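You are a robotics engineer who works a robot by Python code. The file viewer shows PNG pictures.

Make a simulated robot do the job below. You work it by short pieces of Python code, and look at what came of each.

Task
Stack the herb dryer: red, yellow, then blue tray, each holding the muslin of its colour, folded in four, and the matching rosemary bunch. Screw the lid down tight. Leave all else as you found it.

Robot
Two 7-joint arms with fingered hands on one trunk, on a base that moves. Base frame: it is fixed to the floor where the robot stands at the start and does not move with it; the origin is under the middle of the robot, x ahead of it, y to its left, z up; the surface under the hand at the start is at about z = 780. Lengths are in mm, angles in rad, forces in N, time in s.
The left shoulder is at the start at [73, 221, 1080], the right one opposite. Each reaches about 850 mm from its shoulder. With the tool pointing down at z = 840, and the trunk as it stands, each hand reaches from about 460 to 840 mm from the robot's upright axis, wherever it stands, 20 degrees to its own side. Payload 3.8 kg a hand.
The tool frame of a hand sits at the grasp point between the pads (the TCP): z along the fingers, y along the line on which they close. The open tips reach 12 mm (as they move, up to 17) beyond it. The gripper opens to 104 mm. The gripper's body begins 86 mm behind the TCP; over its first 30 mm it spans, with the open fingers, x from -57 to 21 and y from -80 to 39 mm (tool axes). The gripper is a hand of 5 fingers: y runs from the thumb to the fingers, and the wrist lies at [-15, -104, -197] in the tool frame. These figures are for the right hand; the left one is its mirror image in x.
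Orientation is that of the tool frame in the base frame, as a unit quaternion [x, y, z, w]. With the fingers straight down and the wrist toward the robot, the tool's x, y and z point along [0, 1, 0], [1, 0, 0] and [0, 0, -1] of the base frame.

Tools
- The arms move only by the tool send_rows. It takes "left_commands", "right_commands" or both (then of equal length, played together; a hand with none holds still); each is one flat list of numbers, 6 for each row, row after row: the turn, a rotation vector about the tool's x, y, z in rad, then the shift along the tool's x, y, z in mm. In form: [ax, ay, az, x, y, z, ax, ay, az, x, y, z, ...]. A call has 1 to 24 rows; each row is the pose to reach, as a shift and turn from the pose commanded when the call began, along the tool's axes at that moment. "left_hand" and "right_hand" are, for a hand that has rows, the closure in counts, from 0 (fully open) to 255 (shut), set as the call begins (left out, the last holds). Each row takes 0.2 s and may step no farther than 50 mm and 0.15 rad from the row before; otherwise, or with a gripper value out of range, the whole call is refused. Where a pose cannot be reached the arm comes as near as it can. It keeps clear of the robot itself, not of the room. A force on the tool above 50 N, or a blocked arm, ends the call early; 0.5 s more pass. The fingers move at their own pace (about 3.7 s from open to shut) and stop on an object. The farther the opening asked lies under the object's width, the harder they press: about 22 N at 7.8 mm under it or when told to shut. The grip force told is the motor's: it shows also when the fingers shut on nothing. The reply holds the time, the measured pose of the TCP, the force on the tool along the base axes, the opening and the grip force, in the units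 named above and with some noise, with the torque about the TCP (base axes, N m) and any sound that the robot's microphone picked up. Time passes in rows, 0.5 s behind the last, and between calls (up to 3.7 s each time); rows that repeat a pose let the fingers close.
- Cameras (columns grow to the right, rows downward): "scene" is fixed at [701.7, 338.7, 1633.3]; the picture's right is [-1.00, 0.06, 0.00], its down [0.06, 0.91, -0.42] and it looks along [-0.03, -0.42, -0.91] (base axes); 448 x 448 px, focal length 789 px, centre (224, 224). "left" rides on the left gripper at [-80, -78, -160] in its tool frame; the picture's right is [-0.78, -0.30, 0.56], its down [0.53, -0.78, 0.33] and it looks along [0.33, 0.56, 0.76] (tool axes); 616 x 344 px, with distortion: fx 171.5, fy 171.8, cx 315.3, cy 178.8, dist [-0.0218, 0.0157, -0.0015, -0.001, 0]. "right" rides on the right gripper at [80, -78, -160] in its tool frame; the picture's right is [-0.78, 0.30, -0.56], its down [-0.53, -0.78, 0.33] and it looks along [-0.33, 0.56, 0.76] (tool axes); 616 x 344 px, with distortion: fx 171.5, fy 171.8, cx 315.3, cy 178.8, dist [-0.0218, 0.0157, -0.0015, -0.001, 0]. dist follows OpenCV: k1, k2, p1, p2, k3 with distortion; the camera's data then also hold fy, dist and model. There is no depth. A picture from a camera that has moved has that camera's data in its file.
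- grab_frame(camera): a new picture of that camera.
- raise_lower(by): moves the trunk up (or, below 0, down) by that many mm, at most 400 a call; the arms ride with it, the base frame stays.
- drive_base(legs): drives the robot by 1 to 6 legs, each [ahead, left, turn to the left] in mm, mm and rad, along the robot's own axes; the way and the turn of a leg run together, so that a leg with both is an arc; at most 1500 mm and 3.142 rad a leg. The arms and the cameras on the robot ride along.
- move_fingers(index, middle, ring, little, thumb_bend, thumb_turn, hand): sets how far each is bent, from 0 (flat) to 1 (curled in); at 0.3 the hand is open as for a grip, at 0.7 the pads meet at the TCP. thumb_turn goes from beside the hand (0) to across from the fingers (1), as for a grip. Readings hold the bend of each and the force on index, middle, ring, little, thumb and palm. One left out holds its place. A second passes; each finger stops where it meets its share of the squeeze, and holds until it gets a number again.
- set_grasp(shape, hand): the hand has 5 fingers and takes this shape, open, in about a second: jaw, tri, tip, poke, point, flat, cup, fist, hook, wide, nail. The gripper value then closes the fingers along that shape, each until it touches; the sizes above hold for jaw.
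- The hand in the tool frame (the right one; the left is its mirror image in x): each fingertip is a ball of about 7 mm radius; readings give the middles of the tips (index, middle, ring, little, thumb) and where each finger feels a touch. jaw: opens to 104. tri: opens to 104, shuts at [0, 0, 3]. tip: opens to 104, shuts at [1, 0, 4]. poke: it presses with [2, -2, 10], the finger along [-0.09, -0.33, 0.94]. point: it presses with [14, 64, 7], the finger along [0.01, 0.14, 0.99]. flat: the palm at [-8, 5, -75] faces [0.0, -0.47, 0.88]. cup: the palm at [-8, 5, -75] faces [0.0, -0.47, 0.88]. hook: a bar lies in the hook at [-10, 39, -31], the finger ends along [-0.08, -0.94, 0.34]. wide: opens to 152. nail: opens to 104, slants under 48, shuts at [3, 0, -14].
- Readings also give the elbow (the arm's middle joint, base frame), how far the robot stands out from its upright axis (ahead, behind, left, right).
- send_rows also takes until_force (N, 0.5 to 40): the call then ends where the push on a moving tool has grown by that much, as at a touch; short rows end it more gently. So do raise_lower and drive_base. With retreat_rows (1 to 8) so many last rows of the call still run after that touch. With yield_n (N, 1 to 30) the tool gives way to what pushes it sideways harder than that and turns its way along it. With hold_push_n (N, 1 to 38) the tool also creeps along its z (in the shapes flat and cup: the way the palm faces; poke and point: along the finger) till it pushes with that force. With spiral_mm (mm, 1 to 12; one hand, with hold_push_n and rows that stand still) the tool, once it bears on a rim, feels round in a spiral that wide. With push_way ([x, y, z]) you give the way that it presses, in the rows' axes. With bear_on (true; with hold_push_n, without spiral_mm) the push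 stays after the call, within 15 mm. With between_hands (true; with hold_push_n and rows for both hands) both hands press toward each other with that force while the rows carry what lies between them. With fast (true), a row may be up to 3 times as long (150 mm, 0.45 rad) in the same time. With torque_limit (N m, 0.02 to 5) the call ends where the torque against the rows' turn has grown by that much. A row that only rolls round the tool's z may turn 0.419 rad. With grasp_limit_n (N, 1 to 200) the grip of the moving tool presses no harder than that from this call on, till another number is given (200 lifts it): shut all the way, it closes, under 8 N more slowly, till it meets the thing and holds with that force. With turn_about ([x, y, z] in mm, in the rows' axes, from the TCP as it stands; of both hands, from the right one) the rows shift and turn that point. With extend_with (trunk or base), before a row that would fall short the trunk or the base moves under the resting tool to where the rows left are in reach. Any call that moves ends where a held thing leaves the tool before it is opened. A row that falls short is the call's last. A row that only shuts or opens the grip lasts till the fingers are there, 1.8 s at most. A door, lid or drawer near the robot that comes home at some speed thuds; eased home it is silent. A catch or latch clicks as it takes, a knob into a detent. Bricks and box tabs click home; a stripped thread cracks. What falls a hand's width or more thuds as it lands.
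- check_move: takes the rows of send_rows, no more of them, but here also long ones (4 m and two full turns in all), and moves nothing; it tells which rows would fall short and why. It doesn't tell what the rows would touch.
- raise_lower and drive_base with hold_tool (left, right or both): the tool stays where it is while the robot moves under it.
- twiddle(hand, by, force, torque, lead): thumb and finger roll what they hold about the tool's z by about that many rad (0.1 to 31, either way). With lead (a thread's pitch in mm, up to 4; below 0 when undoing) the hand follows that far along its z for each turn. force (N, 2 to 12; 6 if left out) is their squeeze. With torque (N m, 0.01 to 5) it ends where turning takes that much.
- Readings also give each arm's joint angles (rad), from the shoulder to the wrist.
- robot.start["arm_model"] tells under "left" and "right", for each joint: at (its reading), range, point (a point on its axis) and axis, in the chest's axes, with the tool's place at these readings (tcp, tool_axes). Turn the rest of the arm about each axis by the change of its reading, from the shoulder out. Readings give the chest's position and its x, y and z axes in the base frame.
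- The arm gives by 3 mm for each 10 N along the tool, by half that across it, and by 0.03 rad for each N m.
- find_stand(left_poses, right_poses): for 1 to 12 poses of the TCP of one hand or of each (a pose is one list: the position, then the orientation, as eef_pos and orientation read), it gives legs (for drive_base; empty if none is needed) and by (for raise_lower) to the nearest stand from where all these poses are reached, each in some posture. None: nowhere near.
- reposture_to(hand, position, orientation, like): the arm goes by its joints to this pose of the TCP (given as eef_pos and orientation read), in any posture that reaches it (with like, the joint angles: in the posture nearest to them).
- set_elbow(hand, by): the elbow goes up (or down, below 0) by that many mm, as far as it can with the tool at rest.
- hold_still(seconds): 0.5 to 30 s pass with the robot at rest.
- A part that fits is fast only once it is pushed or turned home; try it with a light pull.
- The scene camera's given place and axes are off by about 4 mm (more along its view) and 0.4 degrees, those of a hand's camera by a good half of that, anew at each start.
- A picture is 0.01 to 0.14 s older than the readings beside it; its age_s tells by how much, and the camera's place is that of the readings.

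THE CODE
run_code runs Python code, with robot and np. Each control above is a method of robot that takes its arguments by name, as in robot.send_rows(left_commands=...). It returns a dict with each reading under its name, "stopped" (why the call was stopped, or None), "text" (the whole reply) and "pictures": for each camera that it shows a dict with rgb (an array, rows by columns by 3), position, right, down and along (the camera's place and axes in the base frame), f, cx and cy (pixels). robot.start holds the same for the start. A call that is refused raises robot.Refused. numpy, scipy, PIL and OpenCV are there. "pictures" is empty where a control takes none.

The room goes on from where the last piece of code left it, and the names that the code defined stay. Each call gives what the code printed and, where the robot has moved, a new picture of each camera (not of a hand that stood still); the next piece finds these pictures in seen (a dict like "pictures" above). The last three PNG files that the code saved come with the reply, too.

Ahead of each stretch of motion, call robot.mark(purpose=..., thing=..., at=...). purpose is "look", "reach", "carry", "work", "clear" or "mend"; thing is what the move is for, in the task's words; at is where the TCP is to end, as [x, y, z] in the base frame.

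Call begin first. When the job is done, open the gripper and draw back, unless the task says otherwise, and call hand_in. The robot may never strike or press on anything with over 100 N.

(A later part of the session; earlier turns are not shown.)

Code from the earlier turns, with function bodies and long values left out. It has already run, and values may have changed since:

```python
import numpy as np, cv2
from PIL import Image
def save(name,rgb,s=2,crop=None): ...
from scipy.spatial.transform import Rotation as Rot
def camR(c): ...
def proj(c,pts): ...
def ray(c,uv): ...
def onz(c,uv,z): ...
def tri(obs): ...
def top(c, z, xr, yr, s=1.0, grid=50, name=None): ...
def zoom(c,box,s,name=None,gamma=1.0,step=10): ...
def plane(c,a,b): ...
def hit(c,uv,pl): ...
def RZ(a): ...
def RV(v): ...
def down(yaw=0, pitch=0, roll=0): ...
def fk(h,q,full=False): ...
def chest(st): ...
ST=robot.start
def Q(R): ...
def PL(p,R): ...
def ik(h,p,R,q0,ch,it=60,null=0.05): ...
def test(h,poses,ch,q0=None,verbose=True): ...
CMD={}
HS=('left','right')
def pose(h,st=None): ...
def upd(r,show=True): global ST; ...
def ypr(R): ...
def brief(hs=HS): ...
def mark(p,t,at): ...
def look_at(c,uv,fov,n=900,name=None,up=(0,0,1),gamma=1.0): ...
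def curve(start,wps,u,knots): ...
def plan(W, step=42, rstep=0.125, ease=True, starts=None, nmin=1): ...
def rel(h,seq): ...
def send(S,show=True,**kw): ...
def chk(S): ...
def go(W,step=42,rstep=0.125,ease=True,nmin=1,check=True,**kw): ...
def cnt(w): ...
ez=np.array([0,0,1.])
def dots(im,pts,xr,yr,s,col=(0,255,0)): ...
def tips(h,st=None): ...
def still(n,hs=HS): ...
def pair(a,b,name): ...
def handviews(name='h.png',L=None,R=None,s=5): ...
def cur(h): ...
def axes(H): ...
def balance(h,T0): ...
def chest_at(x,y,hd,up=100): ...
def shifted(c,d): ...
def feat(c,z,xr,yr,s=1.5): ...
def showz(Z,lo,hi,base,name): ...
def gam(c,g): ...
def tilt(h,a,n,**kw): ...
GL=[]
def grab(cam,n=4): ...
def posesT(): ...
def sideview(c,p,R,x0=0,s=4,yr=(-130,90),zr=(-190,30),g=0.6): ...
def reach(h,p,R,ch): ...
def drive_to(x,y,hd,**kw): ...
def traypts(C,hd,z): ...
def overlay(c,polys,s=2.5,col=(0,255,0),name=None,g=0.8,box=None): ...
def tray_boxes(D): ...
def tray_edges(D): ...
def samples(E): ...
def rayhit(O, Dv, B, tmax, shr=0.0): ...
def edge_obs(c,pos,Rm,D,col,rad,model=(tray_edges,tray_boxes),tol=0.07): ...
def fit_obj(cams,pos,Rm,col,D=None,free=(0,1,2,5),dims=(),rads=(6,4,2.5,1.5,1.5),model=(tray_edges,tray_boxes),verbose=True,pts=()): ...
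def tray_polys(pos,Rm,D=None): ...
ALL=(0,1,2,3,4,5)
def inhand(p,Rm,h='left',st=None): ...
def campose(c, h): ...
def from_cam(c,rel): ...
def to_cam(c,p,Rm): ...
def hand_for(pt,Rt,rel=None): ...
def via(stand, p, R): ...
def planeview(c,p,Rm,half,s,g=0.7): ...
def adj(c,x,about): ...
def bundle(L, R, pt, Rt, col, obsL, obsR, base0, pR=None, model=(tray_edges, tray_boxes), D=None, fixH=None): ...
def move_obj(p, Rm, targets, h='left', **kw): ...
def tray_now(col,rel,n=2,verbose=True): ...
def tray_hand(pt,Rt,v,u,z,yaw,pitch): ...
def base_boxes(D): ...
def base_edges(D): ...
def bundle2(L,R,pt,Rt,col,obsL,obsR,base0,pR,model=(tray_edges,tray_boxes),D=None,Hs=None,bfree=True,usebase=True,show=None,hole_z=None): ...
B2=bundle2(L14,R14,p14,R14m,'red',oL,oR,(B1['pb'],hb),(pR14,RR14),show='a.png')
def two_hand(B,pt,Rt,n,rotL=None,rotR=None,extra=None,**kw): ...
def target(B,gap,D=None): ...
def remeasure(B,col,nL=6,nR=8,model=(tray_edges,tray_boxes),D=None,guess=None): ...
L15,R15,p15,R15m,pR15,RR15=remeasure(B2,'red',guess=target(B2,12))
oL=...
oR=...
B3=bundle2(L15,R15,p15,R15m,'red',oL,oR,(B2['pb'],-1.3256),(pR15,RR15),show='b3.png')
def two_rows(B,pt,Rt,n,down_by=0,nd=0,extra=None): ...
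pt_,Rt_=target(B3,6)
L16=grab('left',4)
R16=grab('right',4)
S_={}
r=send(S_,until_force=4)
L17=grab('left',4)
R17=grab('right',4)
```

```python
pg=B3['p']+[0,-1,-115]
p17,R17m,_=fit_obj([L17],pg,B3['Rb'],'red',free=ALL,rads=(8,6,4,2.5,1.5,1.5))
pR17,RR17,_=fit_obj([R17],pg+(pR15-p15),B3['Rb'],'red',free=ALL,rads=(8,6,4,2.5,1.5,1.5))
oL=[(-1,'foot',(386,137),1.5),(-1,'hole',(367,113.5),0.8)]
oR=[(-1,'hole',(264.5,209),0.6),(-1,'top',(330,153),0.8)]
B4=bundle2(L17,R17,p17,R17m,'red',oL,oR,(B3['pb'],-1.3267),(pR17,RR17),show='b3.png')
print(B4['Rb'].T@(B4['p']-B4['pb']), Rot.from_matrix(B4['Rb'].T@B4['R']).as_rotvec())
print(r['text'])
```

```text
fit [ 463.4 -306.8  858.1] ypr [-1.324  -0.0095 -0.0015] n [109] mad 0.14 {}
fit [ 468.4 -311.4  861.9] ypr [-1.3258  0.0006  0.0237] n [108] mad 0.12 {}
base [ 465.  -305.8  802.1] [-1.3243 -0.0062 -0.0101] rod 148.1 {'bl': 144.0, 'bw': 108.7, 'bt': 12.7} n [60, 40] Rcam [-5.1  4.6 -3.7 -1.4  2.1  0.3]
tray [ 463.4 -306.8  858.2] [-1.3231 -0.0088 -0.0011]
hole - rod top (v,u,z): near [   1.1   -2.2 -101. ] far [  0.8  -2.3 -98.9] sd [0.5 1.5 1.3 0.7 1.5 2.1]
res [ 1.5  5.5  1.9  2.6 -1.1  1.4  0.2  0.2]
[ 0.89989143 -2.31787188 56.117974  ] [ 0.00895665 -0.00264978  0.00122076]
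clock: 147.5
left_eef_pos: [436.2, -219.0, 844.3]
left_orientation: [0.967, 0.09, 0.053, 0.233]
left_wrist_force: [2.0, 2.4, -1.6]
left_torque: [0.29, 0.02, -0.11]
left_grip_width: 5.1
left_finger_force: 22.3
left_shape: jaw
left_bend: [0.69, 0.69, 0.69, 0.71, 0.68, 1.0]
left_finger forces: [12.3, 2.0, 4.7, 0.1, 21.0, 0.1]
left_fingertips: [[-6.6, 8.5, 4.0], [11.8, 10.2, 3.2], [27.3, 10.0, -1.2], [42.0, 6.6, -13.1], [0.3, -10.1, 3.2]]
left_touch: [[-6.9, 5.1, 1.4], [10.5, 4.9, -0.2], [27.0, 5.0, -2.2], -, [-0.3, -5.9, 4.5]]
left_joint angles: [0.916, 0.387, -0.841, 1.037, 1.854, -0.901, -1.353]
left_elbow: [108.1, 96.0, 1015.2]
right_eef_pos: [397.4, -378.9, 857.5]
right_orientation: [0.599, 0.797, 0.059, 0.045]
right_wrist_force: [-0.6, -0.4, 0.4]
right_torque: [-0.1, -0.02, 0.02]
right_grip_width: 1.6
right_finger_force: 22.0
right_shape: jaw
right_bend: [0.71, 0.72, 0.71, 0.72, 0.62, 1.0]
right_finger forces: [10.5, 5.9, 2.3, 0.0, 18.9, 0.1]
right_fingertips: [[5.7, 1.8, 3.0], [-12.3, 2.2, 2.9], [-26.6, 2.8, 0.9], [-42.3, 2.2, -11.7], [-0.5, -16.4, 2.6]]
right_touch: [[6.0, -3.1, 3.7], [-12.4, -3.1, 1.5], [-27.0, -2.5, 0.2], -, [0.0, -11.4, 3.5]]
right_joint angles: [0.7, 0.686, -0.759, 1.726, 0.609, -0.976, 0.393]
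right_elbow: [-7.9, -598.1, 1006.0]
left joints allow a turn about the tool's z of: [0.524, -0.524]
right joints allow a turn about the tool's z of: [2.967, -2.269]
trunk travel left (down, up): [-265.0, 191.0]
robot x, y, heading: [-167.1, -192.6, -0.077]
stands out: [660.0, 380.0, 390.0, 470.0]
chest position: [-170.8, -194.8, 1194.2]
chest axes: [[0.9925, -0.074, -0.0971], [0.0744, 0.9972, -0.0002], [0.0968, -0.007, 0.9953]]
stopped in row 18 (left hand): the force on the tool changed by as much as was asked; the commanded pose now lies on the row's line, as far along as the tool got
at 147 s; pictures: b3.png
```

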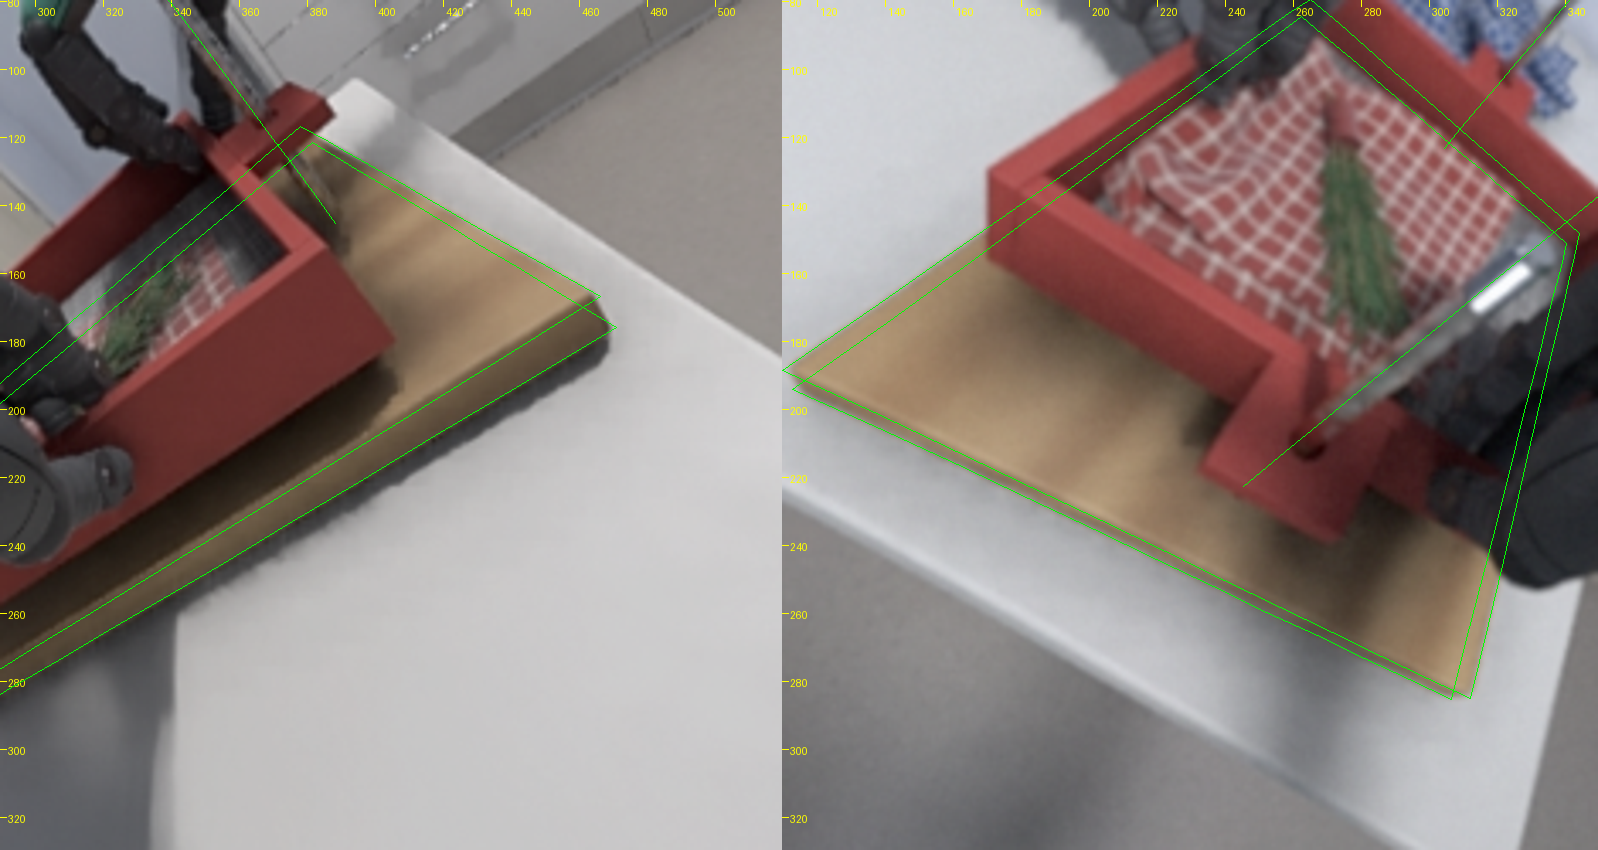

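```python
S_={}
for h in('left','right'):
    p_,R_=pose(h); S_[h]=[(p_-ez*d,R_) for d in np.r_[np.linspace(3,21,7)]]
mark('carry','red tray',S_['left'][-1][0]+ez*6)
r=send(S_,until_force=4.5)
L18=grab('left',4); R18=grab('right',4)
pair(zoom(L18,(270,60,480,270),3.6),zoom(R18,(150,60,360,270),3.6),'a.png')
```

```text
t 149.4 stopped: stopped in row 7 (left hand): the force on the tool changed by as much as was asked; the commanded pose now lies on the row's line, as far along as the tool got base [-167.1, -192.6, -0.077]
  l [ 436.2 -218.8  831.3] [-1.4    0.478  0.068] F [0.5, 3.4, -0.4] T [0.3, 0.05, -0.11] w 5.1 g 22.0 [12.5, 1.9, 4.7, 0.1, 22.4, 0.0] el [107.9, 90.2, 1012.1]
  r [ 397.7 -379.5  843.9] [ 0.282  0.149 -0.001] F [-0.1, -1.5, 2.4] T [-0.04, 0.08, 0.07] w 3.5 g 22.4 [10.7, 7.1, 2.4, 0.1, 20.7, 0.0] el [-9.8, -596.1, 1002.0]
  >> left joints allow a turn about the tool's z of: [0.524, -0.524]
  >> right joints allow a turn about the tool's z of: [2.793, -2.094]
  >> stopped in row 7 (left hand): the force on the tool changed by as much as was asked; the commanded pose now lies on the row's line, as far along as the tool got
at 149 s; pictures: scene, right, left, a.png
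```

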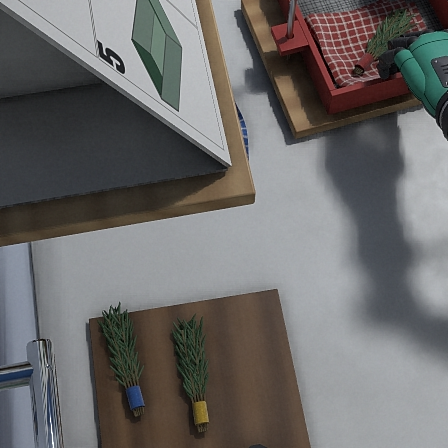

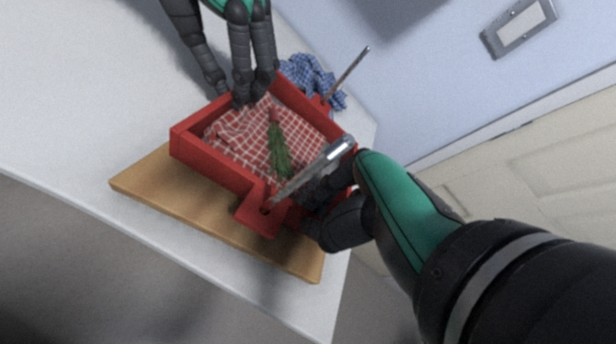

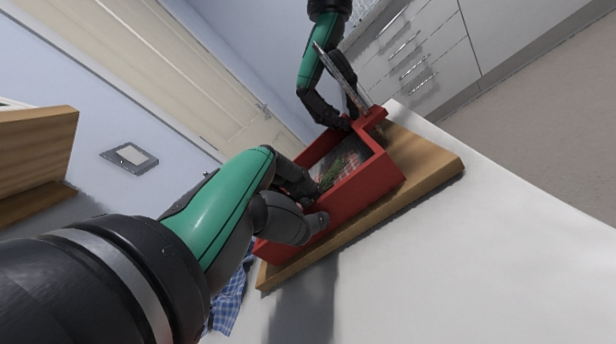

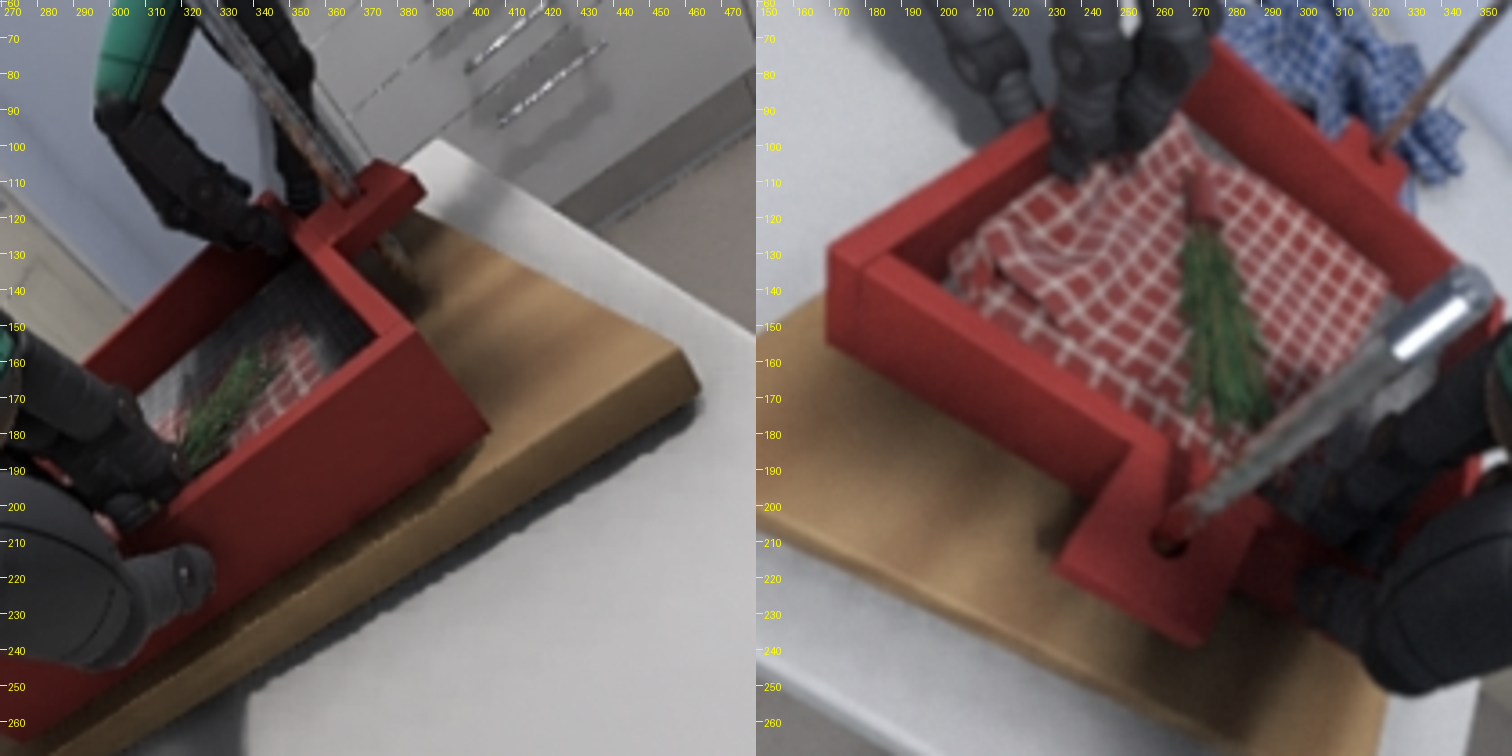

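```python
YC=np.array([389,390.5,0]); HY=0.092; yu,yv=axes(HY)
for st_,up in [((-142,340,0.092),100),((-142,340,0.092),0),((-170,338,0.092),100),((-170,338,0.092),40)]:
    ch=chest_at(*st_,up); print(st_,up)
    for h,s in(('left',1),('right',-1)):
        ps=[(YC+yv*s*113+ez*900,down(HY-s*0.12,0.1)),(YC+yv*s*113+ez*792,down(HY-s*0.12,0.01)),(YC+yv*s*113+yu*60+ez*950,down(HY-s*0.12,0.1)),(YC+yv*s*113+yu*130+ez*950,down(HY-s*0.12,0.15)),(YC+yv*s*113-yu*100+ez*800,down(HY-s*0.12,0.33))]
        print(h,round(test(h,ps,ch,verbose=False),2),[reach(h,*p,ch) for p in ps])
print([(i,g['cam'],g['t']) for i,g in enumerate(GL)])
```

```text
(-142, 340, 0.092) 100
left 0.34 [397, 448, 446, 506, 343]
right 0.34 [398, 449, 446, 506, 343]
(-142, 340, 0.092) 0
left -0.04 [349, 378, 412, 470, 249]
right 0.0 [350, 378, 412, 471, 250]
(-170, 338, 0.092) 100
left 0.42 [424, 473, 473, 533, 363]
right 0.42 [424, 474, 473, 534, 363]
(-170, 338, 0.092) 40
left 0.2 [392, 429, 450, 509, 306]
right 0.2 [393, 430, 450, 510, 307]
[(0, 'left', 82.7), (1, 'right', 82.7), (2, 'scene', 82.7), (3, 'left', 87.2), (4, 'right', 87.2), (5, 'scene', 87.2), (6, 'scene', 87.2), (7, 'left', 91.0), (8, 'right', 91.0), (9, 'left', 93.2), (10, 'right', 93.2), (11, 'left', 95.3), (12, 'right', 95.3), (13, 'right', 96.3), (14, 'left', 96.3), (15, 'right', 96.3), (16, 'right', 96.3), (17, 'left', 96.3), (18, 'scene', 96.3), (19, 'right', 99.3), (20, 'right', 101.9), (21, 'right', 104.5), (22, 'left', 104.5), (23, 'left', 106.1), (24, 'right', 106.1), (25, 'right', 107.8), (26, 'right', 110.2), (27, 'left', 110.2), (28, 'left', 113.7), (29, 'right', 113.7), (30, 'left', 118.0), (31, 'left', 119.4), (32, 'right', 119.4), (33, 'left', 123.9), (34, 'left', 127.7), (35, 'right', 127.7), (36, 'scene', 127.7), (37, 'left',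 129.9), (38, 'right', 129.9), (39, 'left', 129.9), (40, 'left', 132.0), (41, 'left', 132.0), (42, 'right', 132.0), (43, 'right', 134.8), (44, 'left', 134.8), (45, 'scene', 134.8), (46, 'right', 134.8), (47, 'right', 136.3), (48, 'right', 138.6), (49, 'left', 138.6), (50, 'right', 138.6), (51, 'left', 138.6), (52, 'left', 140.1), (53, 'left', 140.1), (54, 'right', 140.1), (55, 'left', 143.2), (56, 'right', 143.2), (57, 'left', 147.5), (58, 'right', 147.5), (59, 'scene', 147.5), (60, 'left', 149.4), (61, 'right', 149.4)]
at 149 s; pictures: none, as the robot has not moved
```

```python
ims=[np.asarray(GL[i]['rgb']).astype(np.uint8) for i in (0,1,3,4,22,21)]
Image.fromarray(np.vstack([np.hstack(ims[i:i+2]) for i in (0,2,4)])).save('a.png')
for i in (0,1,3,4,22,21): print(i,GL[i]['position'].round(),GL[i]['along'].round(2),GL[i]['st']['robot x, y, heading'])
```

```text
0 [ 418.  221. 1125.] [ 0.17 -0.62 -0.76] [15.4, 270.0, -0.262]
1 [ 341.   55. 1031.] [ 0.66 -0.28 -0.7 ] [15.4, 270.0, -0.262]
3 [ 584.  292. 1163.] [ 0.52 -0.5  -0.69] [15.3, 269.9, -0.262]
4 [ 341.   55. 1031.] [ 0.66 -0.28 -0.7 ] [15.3, 269.9, -0.262]
22 [ 449.  456. 1152.] [ 0.74 -0.1  -0.67] [15.3, 269.9, -0.262]
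21 [ 496.  172. 1137.] [ 0.74 -0.05 -0.67] [15.3, 269.9, -0.262]
at 149 s; pictures: a.png
```

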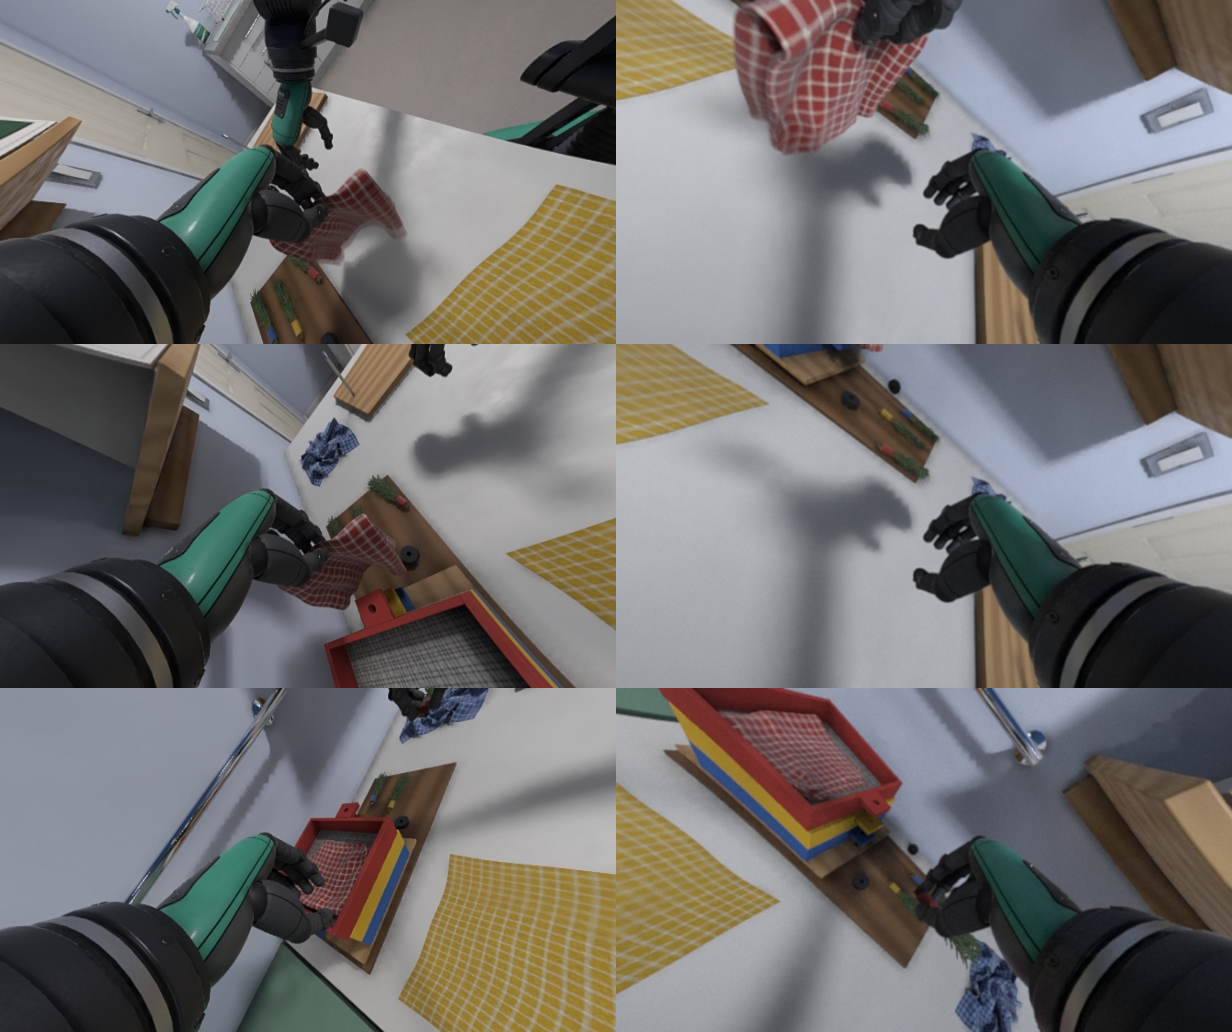

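```python
SY=(-160,338,0.092)
pl,Rl=pose('left'); pr,Rr=pose('right')
tl=via(SY,YC+yv*113-yu*15+ez*985,down(HY-0.12,0.12)); tr=via(SY,YC-yv*113-yu*15+ez*1005,down(HY+0.12,0.12))
print(tl[0].round(),tr[0].round())
W={'left':[(pl-Rl[:,2]*14+ez*14,Rl),(pl-Rl[:,2]*45+ez*55+[-10,15,0],RZ(0.2)@Rl),tl],
   'right':[(pr+ez*28,Rr),(pr+ez*115+[0,-6,0],Rr),(tr[0]+[0,-45,10],tr[1])]}
S_=plan(W,step=38)
for h in S_: S_[h]=[pose(h)]*3+S_[h]
print([np.round(p) for p,R in S_['right']])
if chk(S_):
    mark('clear','red tray',tl[0])
    r=send(S_,left_hand=cnt(30),right_hand=cnt(30))
    L19=grab('left',4); R19=grab('right',4)
```

```text
[ 377. -119.  985.] [ 359. -345. 1005.]
[array([ 398., -380.,  844.]), array([ 398., -380.,  844.]), array([ 398., -380.,  844.]), array([ 398., -380.,  864.]), array([ 398., -381.,  900.]), array([ 398., -383.,  936.]), array([ 398., -386.,  963.]), array([ 397., -387.,  974.]), array([ 395., -387.,  984.]), array([ 391., -388.,  993.]), array([ 387., -389., 1000.]), array([ 382., -389., 1006.]), array([ 377., -389., 1010.]), array([ 370., -390., 1013.]), array([ 363., -390., 1015.]), array([ 359., -390., 1015.])]
check: every row is in reach
t 154.6 stopped: None base [-167.1, -192.6, -0.077]
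  l [ 376.3 -120.4  984.8] [-0.197  0.118  0.002] F [0.4, 0.3, 0.1] T [-0.03, 0.04, -0.04] w 29.1 g 0.0 [0.0, 0.0, 0.0, 0.1, 0.0, 0.0] el [94.0, 189.0, 1070.0]
  r [ 358.8 -389.4 1014.4] [0.044 0.123 0.002] F [-0.1, 0.2, 0.0] T [-0.02, -0.03, -0.02] w 30.2 g 0.0 [0.0, 0.0, 0.0, 0.0, 0.0, 0.1] el [18.9, -610.9, 1045.9]
  >> left joints allow a turn about the tool's z of: [3.491, -2.269]
  >> right joints allow a turn about the tool's z of: [2.269, -3.491]
at 155 s; pictures: scene, right, left
```

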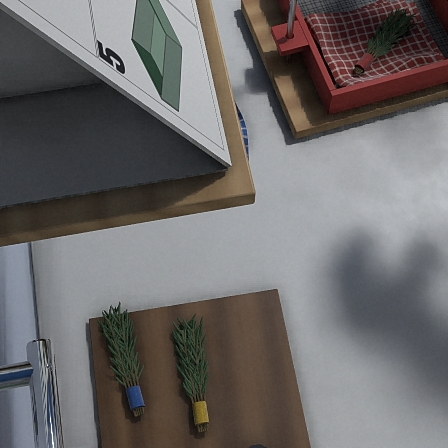

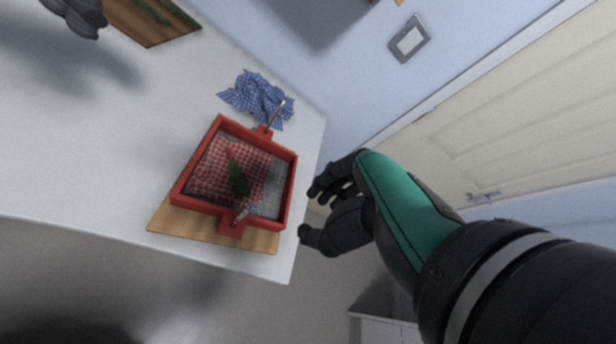

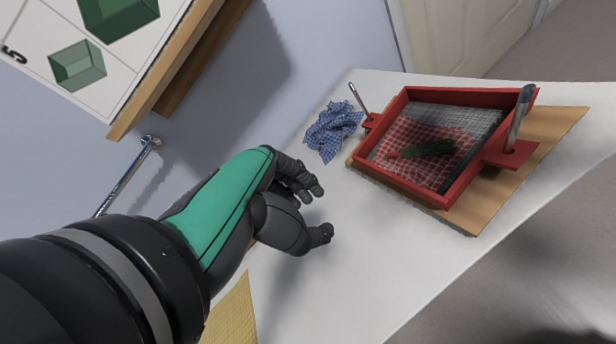

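```python
pRedL,RRedL,_=fit_obj([L19],np.array([463.4,-306.8,845]),RZ(-1.324),'red',free=ALL,rads=(8,6,4,2.5,1.5,1.5))
pRedR,RRedR,_=fit_obj([R19],np.array([468.4,-311.4,849]),RZ(-1.324),'red',free=ALL,rads=(8,6,4,2.5,1.5,1.5))
pair(zoom(L19,(290,70,400,180),7),zoom(R19,(205,50,315,160),7),'b.png')
mark('reach','yellow muslin',YC+yv*113+ez*985)
r=drive_to(*SY)
L20=grab('left',4); R20=grab('right',4)
pair(top(L20,782,(180,640),(170,620),1.6),top(R20,782,(180,640),(170,620),1.6),'a.png')
```

```text
fit [ 460.  -312.5  846.2] ypr [-1.3262 -0.0018 -0.0071] n [178] mad 0.16 {}
fit [ 467.1 -308.4  855.8] ypr [-1.3181  0.0234  0.0068] n [158] mad 0.17 {}
t 158.4 stopped: None base [-160.9, 340.4, 0.094]
  l [361.  506.2 984. ] [-0.026  0.116  0.001] F [0.0, 0.1, 0.2] T [-0.01, 0.01, 0.0] w 29.1 g 0.1 [0.0, 0.0, 0.1, 0.1, 0.0, 0.0] el [30.0, 761.9, 1070.1]
  r [ 389.   238.1 1014.5] [0.214 0.123 0.001] F [-0.3, 0.3, 0.0] T [-0.02, -0.05, -0.02] w 30.2 g 0.1 [0.0, 0.0, 0.0, 0.0, 0.0, 0.0] el [91.9, -39.1, 1046.1]
at 158 s; pictures: scene, right, left, b.png, a.png
```

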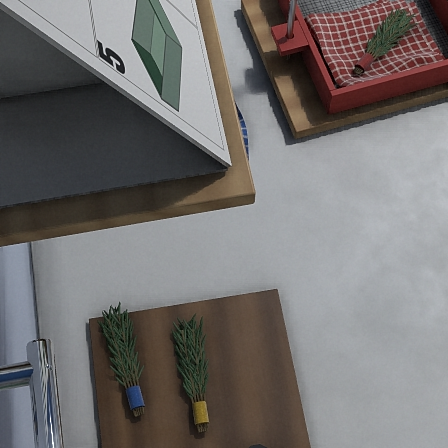

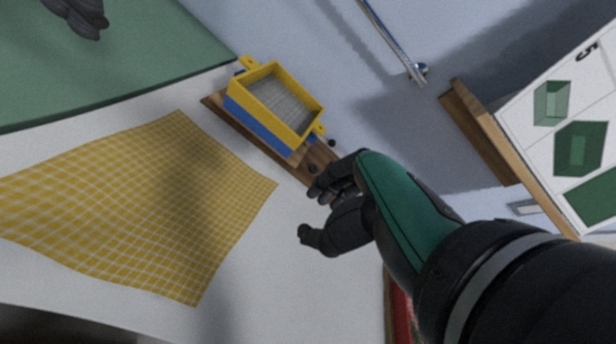

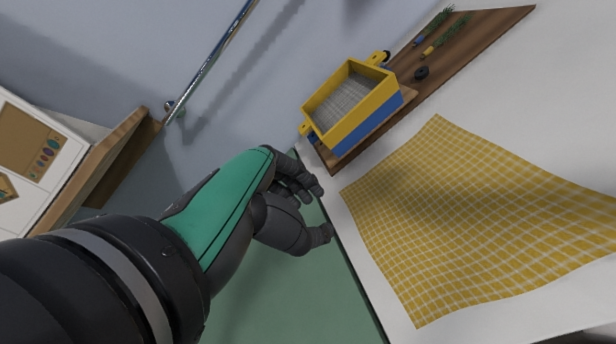

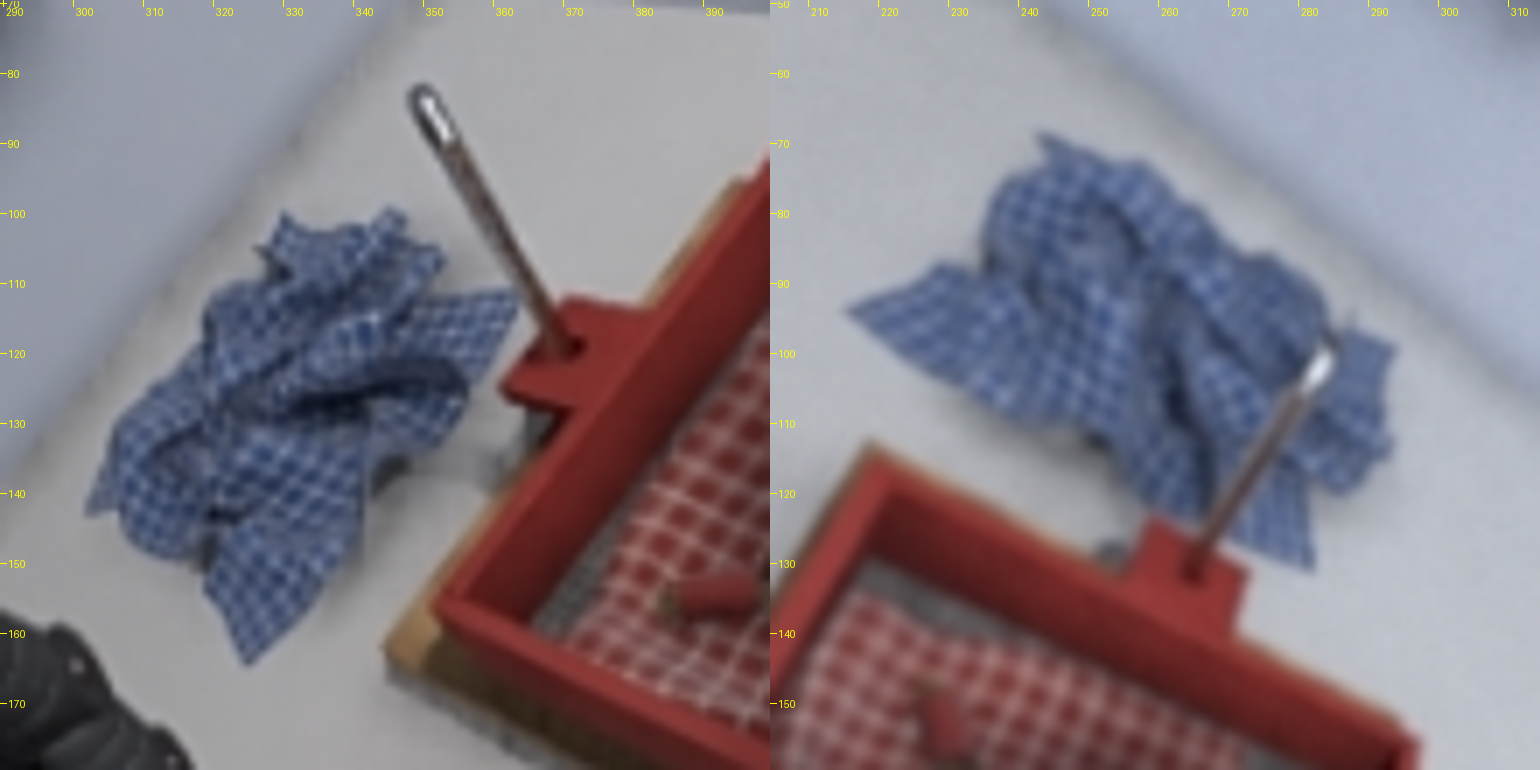

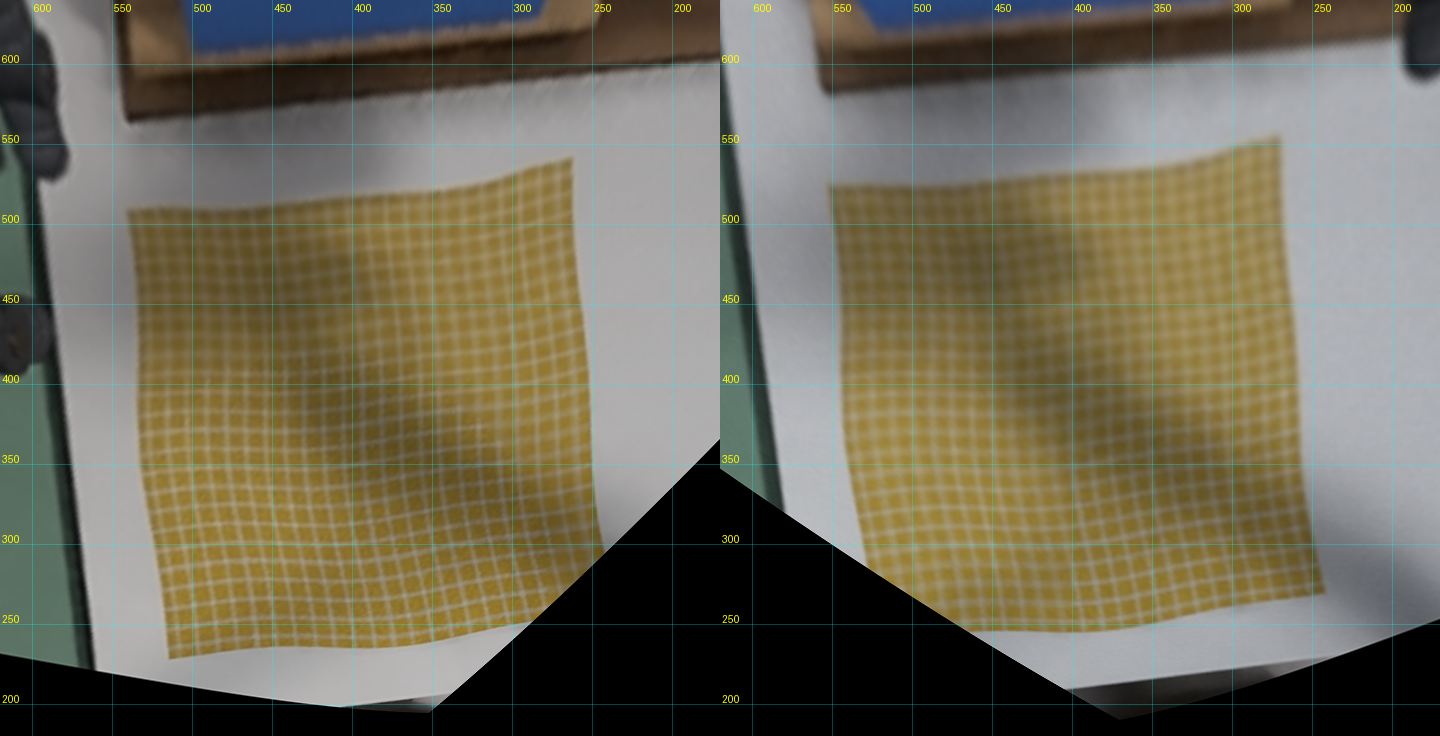

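```python
YL=np.array([370,508,795.5]); YR=np.array([404,284,800.5])
RL_=down(HY-0.12,0.013); RR_=down(HY+0.12,0.005)
mark('reach','yellow muslin',YL)
r=go({'left':[(YL+ez*45,RL_),(YL,RL_)],'right':[(YR+ez*45,RR_),(YR,RR_)]},step=40,left_hand=cnt(33),right_hand=cnt(33))
T0={h:np.array(ST[h+'_torque']) for h in HS}
r=send(still(6),hold_push_n=12)
print([balance(h,T0[h]) for h in HS])
L21=grab('left',3); R21=grab('right',3)
pair(zoom(L21,(260,120,420,280),4.5),zoom(R21,(210,120,370,280),4.5),'a.png')
```

```text
check: every row is in reach
t 160.3 stopped: None base [-160.9, 340.2, 0.094]
  l [370.3 507.2 795.9] [-0.028  0.014 -0.003] F [0.3, 0.2, 0.2] T [-0.02, 0.06, -0.02] w 32.1 g 0.1 [0.0, 0.1, 0.0, 0.0, 0.0, 0.1] el [11.1, 736.1, 1016.0]
  r [403.6 283.7 800.5] [ 0.213  0.008 -0.001] F [-0.2, 0.4, 0.1] T [-0.05, -0.03, -0.02] w 31.9 g 0.1 [0.0, 0.1, 0.0, 0.1, 0.0, 0.1] el [73.9, 10.1, 986.9]
  >> left joints allow a turn about the tool's z of: [2.094, -2.269]
  >> right joints allow a turn about the tool's z of: [2.094, -1.92]
t 162.0 stopped: None base [-160.9, 340.2, 0.094]
  l [370.2 506.8 789.8] [-0.025  0.014 -0.003] F [0.0, 1.0, 12.7] T [-0.03, 0.37, -0.05] w 31.4 g 0.1 [0.0, 0.1, 0.1, 0.1, 3.1, 0.0] el [10.9, 733.0, 1013.0]
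  r [404.  284.  795.8] [0.213 0.012 0.002] F [-0.4, -1.1, 12.6] T [-0.1, 0.22, 0.0] w 32.6 g 0.1 [0.1, 0.0, 0.0, 0.1, 1.6, 0.1] el [74.0, 12.8, 985.9]
  >> left joints allow a turn about the tool's z of: [2.094, -2.269]
  >> right joints allow a turn about the tool's z of: [1.92, -1.92]
[-24.4, -20.2]
at 162 s; pictures: scene, right, left, a.png
```

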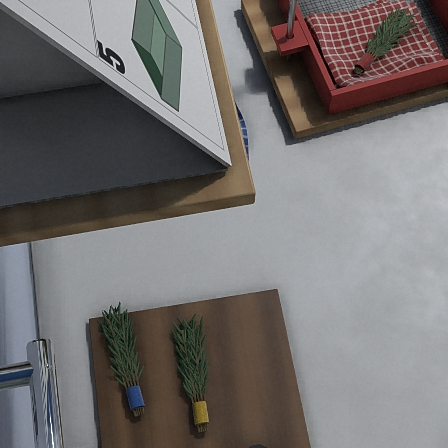

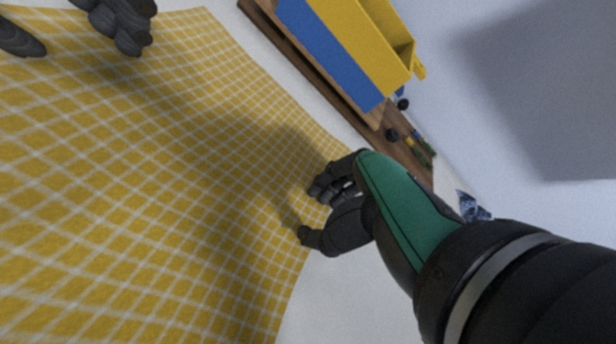

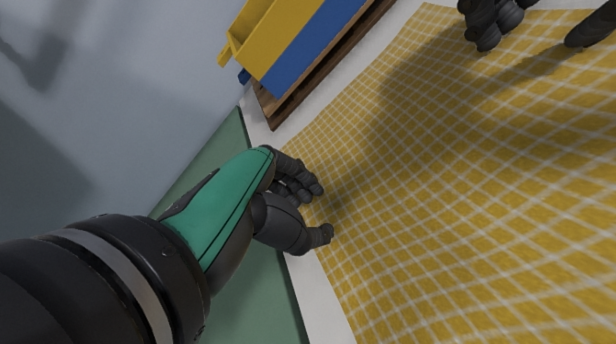

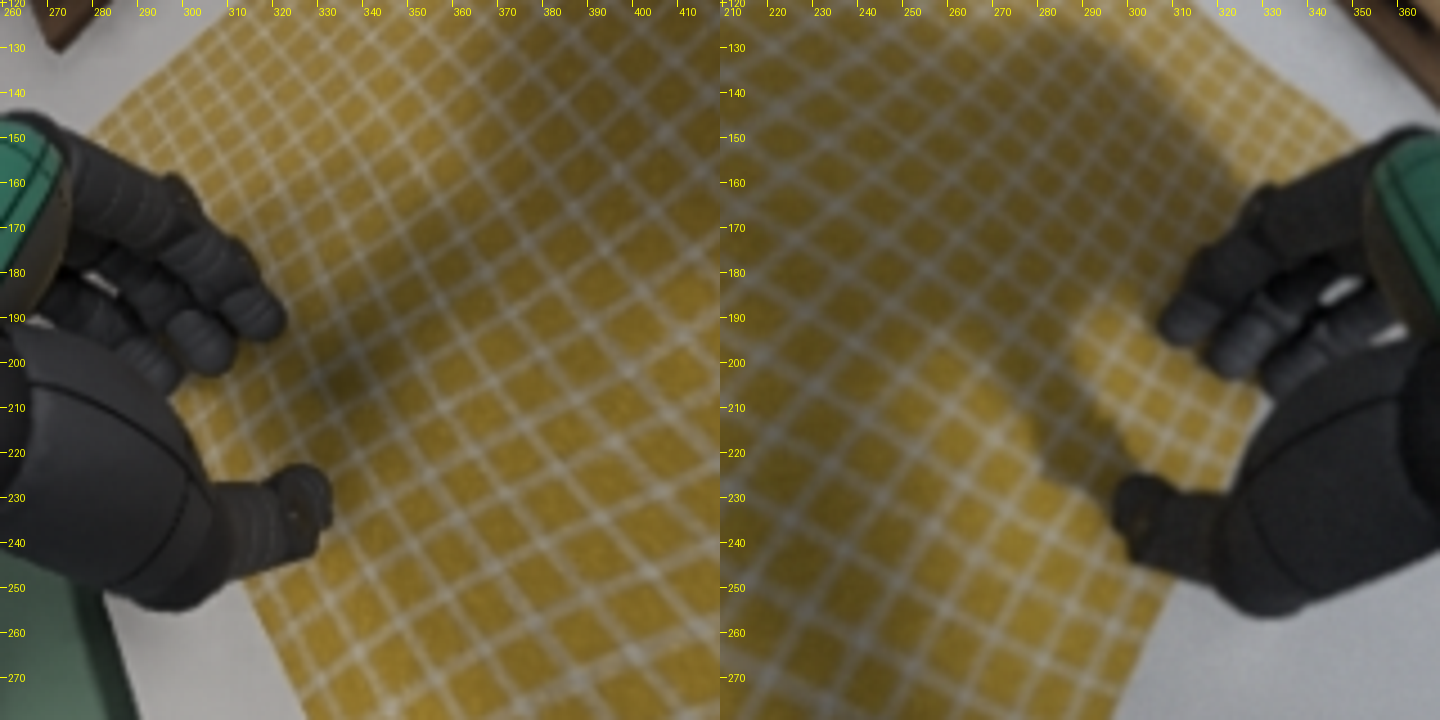

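```python
def tilt2(aL,aR,n,**kw):
    r=robot.send_rows(left_commands=[-aL,0,0,0,0,0]*n,right_commands=[-aR,0,0,0,0,0]*n,**kw); upd(r,False); CMD.clear(); brief(); return r
r=tilt2(-0.012,-0.011,2,hold_push_n=12)
b=[balance(h,T0[h]) for h in HS]; print(b)
if max(abs(x) for x in b)<=14:
    r=tilt2(0,0,7,hold_push_n=12,left_hand=255,right_hand=255)
    print(ST['left_fingertips'],ST['right_fingertips'])
    L21=grab('left',3); R21=grab('right',3)
    pair(zoom(L21,(260,120,420,280),4.5),zoom(R21,(210,120,370,280),4.5),'a.png')
```

```text
t 162.9 stopped: None base [-160.9, 340.2, 0.094]
  l [370.6 507.1 789.3] [-0.025  0.006 -0.003] F [-0.2, 0.9, 12.3] T [-0.01, 0.35, -0.03] w 32.8 g 0.0 [0.0, 0.1, 0.1, 0.1, 2.5, 0.1] el [13.0, 732.0, 1013.8]
  r [404.7 283.6 795.3] [ 0.215  0.006 -0.001] F [2.2, -0.4, 10.1] T [0.06, -0.27, -0.04] w 31.5 g 5.2 [4.8, 0.0, 0.0, 0.0, 0.0, 0.0] el [74.9, 12.9, 986.1]
  >> left joints allow a turn about the tool's z of: [2.094, -2.094]
  >> right joints allow a turn about the tool's z of: [1.92, -1.92]
[-23.6, 25.6]
at 163 s; pictures: scene
```

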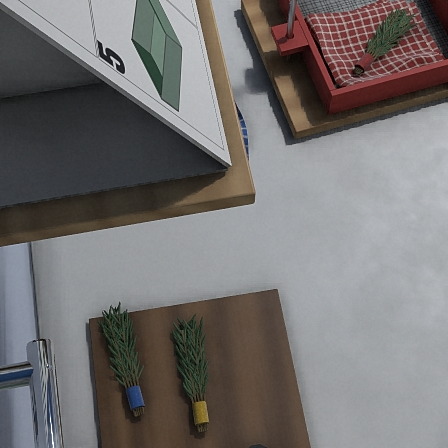

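```python
r=tilt2(-0.010,+0.0055,2,hold_push_n=12)
b=[balance(h,T0[h]) for h in HS]; print(b)
if max(abs(x) for x in b)<=15:
    r=tilt2(0,0,7,hold_push_n=12,left_hand=255,right_hand=255)
    print(ST['left_fingertips'],ST['right_fingertips'])
    L21=grab('left',3); R21=grab('right',3)
    pair(zoom(L21,(260,120,420,280),4.5),zoom(R21,(210,120,370,280),4.5),'a.png')
```

```text
t 163.9 stopped: None base [-160.9, 340.2, 0.094]
  l [370.5 507.2 789.4] [-0.028 -0.003 -0.003] F [1.0, 1.1, 11.6] T [-0.04, 0.25, -0.05] w 31.8 g 0.0 [0.0, 0.0, 0.0, 0.1, 1.6, 0.0] el [13.0, 732.0, 1013.8]
  r [405.1 284.1 795.1] [0.215 0.01  0.003] F [2.1, 0.2, 12.3] T [-0.01, -0.05, -0.02] w 28.8 g 0.3 [0.8, 0.1, 0.0, 0.0, 0.1, 0.1] el [74.1, 13.1, 985.9]
  >> left joints allow a turn about the tool's z of: [1.92, -2.094]
  >> right joints allow a turn about the tool's z of: [1.92, -1.92]
[-16.3, 2.3]
at 164 s; pictures: scene
```

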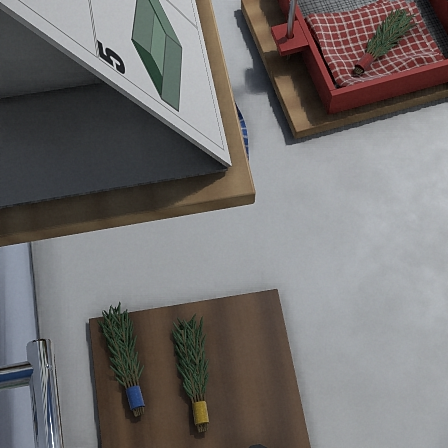

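```python
r=tilt2(-0.004,0,7,hold_push_n=12,left_hand=255,right_hand=255)
print([balance(h,T0[h]) for h in HS]); print(ST['left_fingertips'],ST['right_fingertips'])
L21=grab('left',3); R21=grab('right',3)
pair(zoom(L21,(260,120,420,280),4.5),zoom(R21,(210,120,370,280),4.5),'a.png')
```

```text
t 165.8 stopped: None base [-160.9, 340.2, 0.094]
  l [370.3 506.1 788.7] [-0.028 -0.004 -0.001] F [-0.1, -0.6, 11.1] T [-0.08, 0.06, 0.0] w 0.0 g 22.0 [0.3, 0.1, 0.0, 0.0, 0.1, 0.0] el [14.0, 731.0, 1013.9]
  r [404.4 283.7 794.7] [0.215 0.012 0.004] F [-1.1, -1.8, 13.3] T [0.07, -0.11, -0.01] w 10.0 g 22.0 [3.4, 0.0, 0.0, 0.0, 0.1, 0.0] el [73.2, 12.0, 985.0]
  >> left joints allow a turn about the tool's z of: [1.92, -2.094]
  >> right joints allow a turn about the tool's z of: [1.92, -1.92]
[0.2, 7.8]
[[-7.9, 3.3, 4.3], [11.3, 2.5, 2.9], [26.7, -0.2, 1.5], [43.4, 1.5, -12.3], [-0.1, -7.2, 2.3]] [[5.9, 11.1, 3.3], [-11.5, 9.8, 1.9], [-28.7, 8.1, 1.6], [-42.6, 9.9, -11.9], [2.2, -3.2, -1.0]]
at 166 s; pictures: scene, right, left, a.png
```

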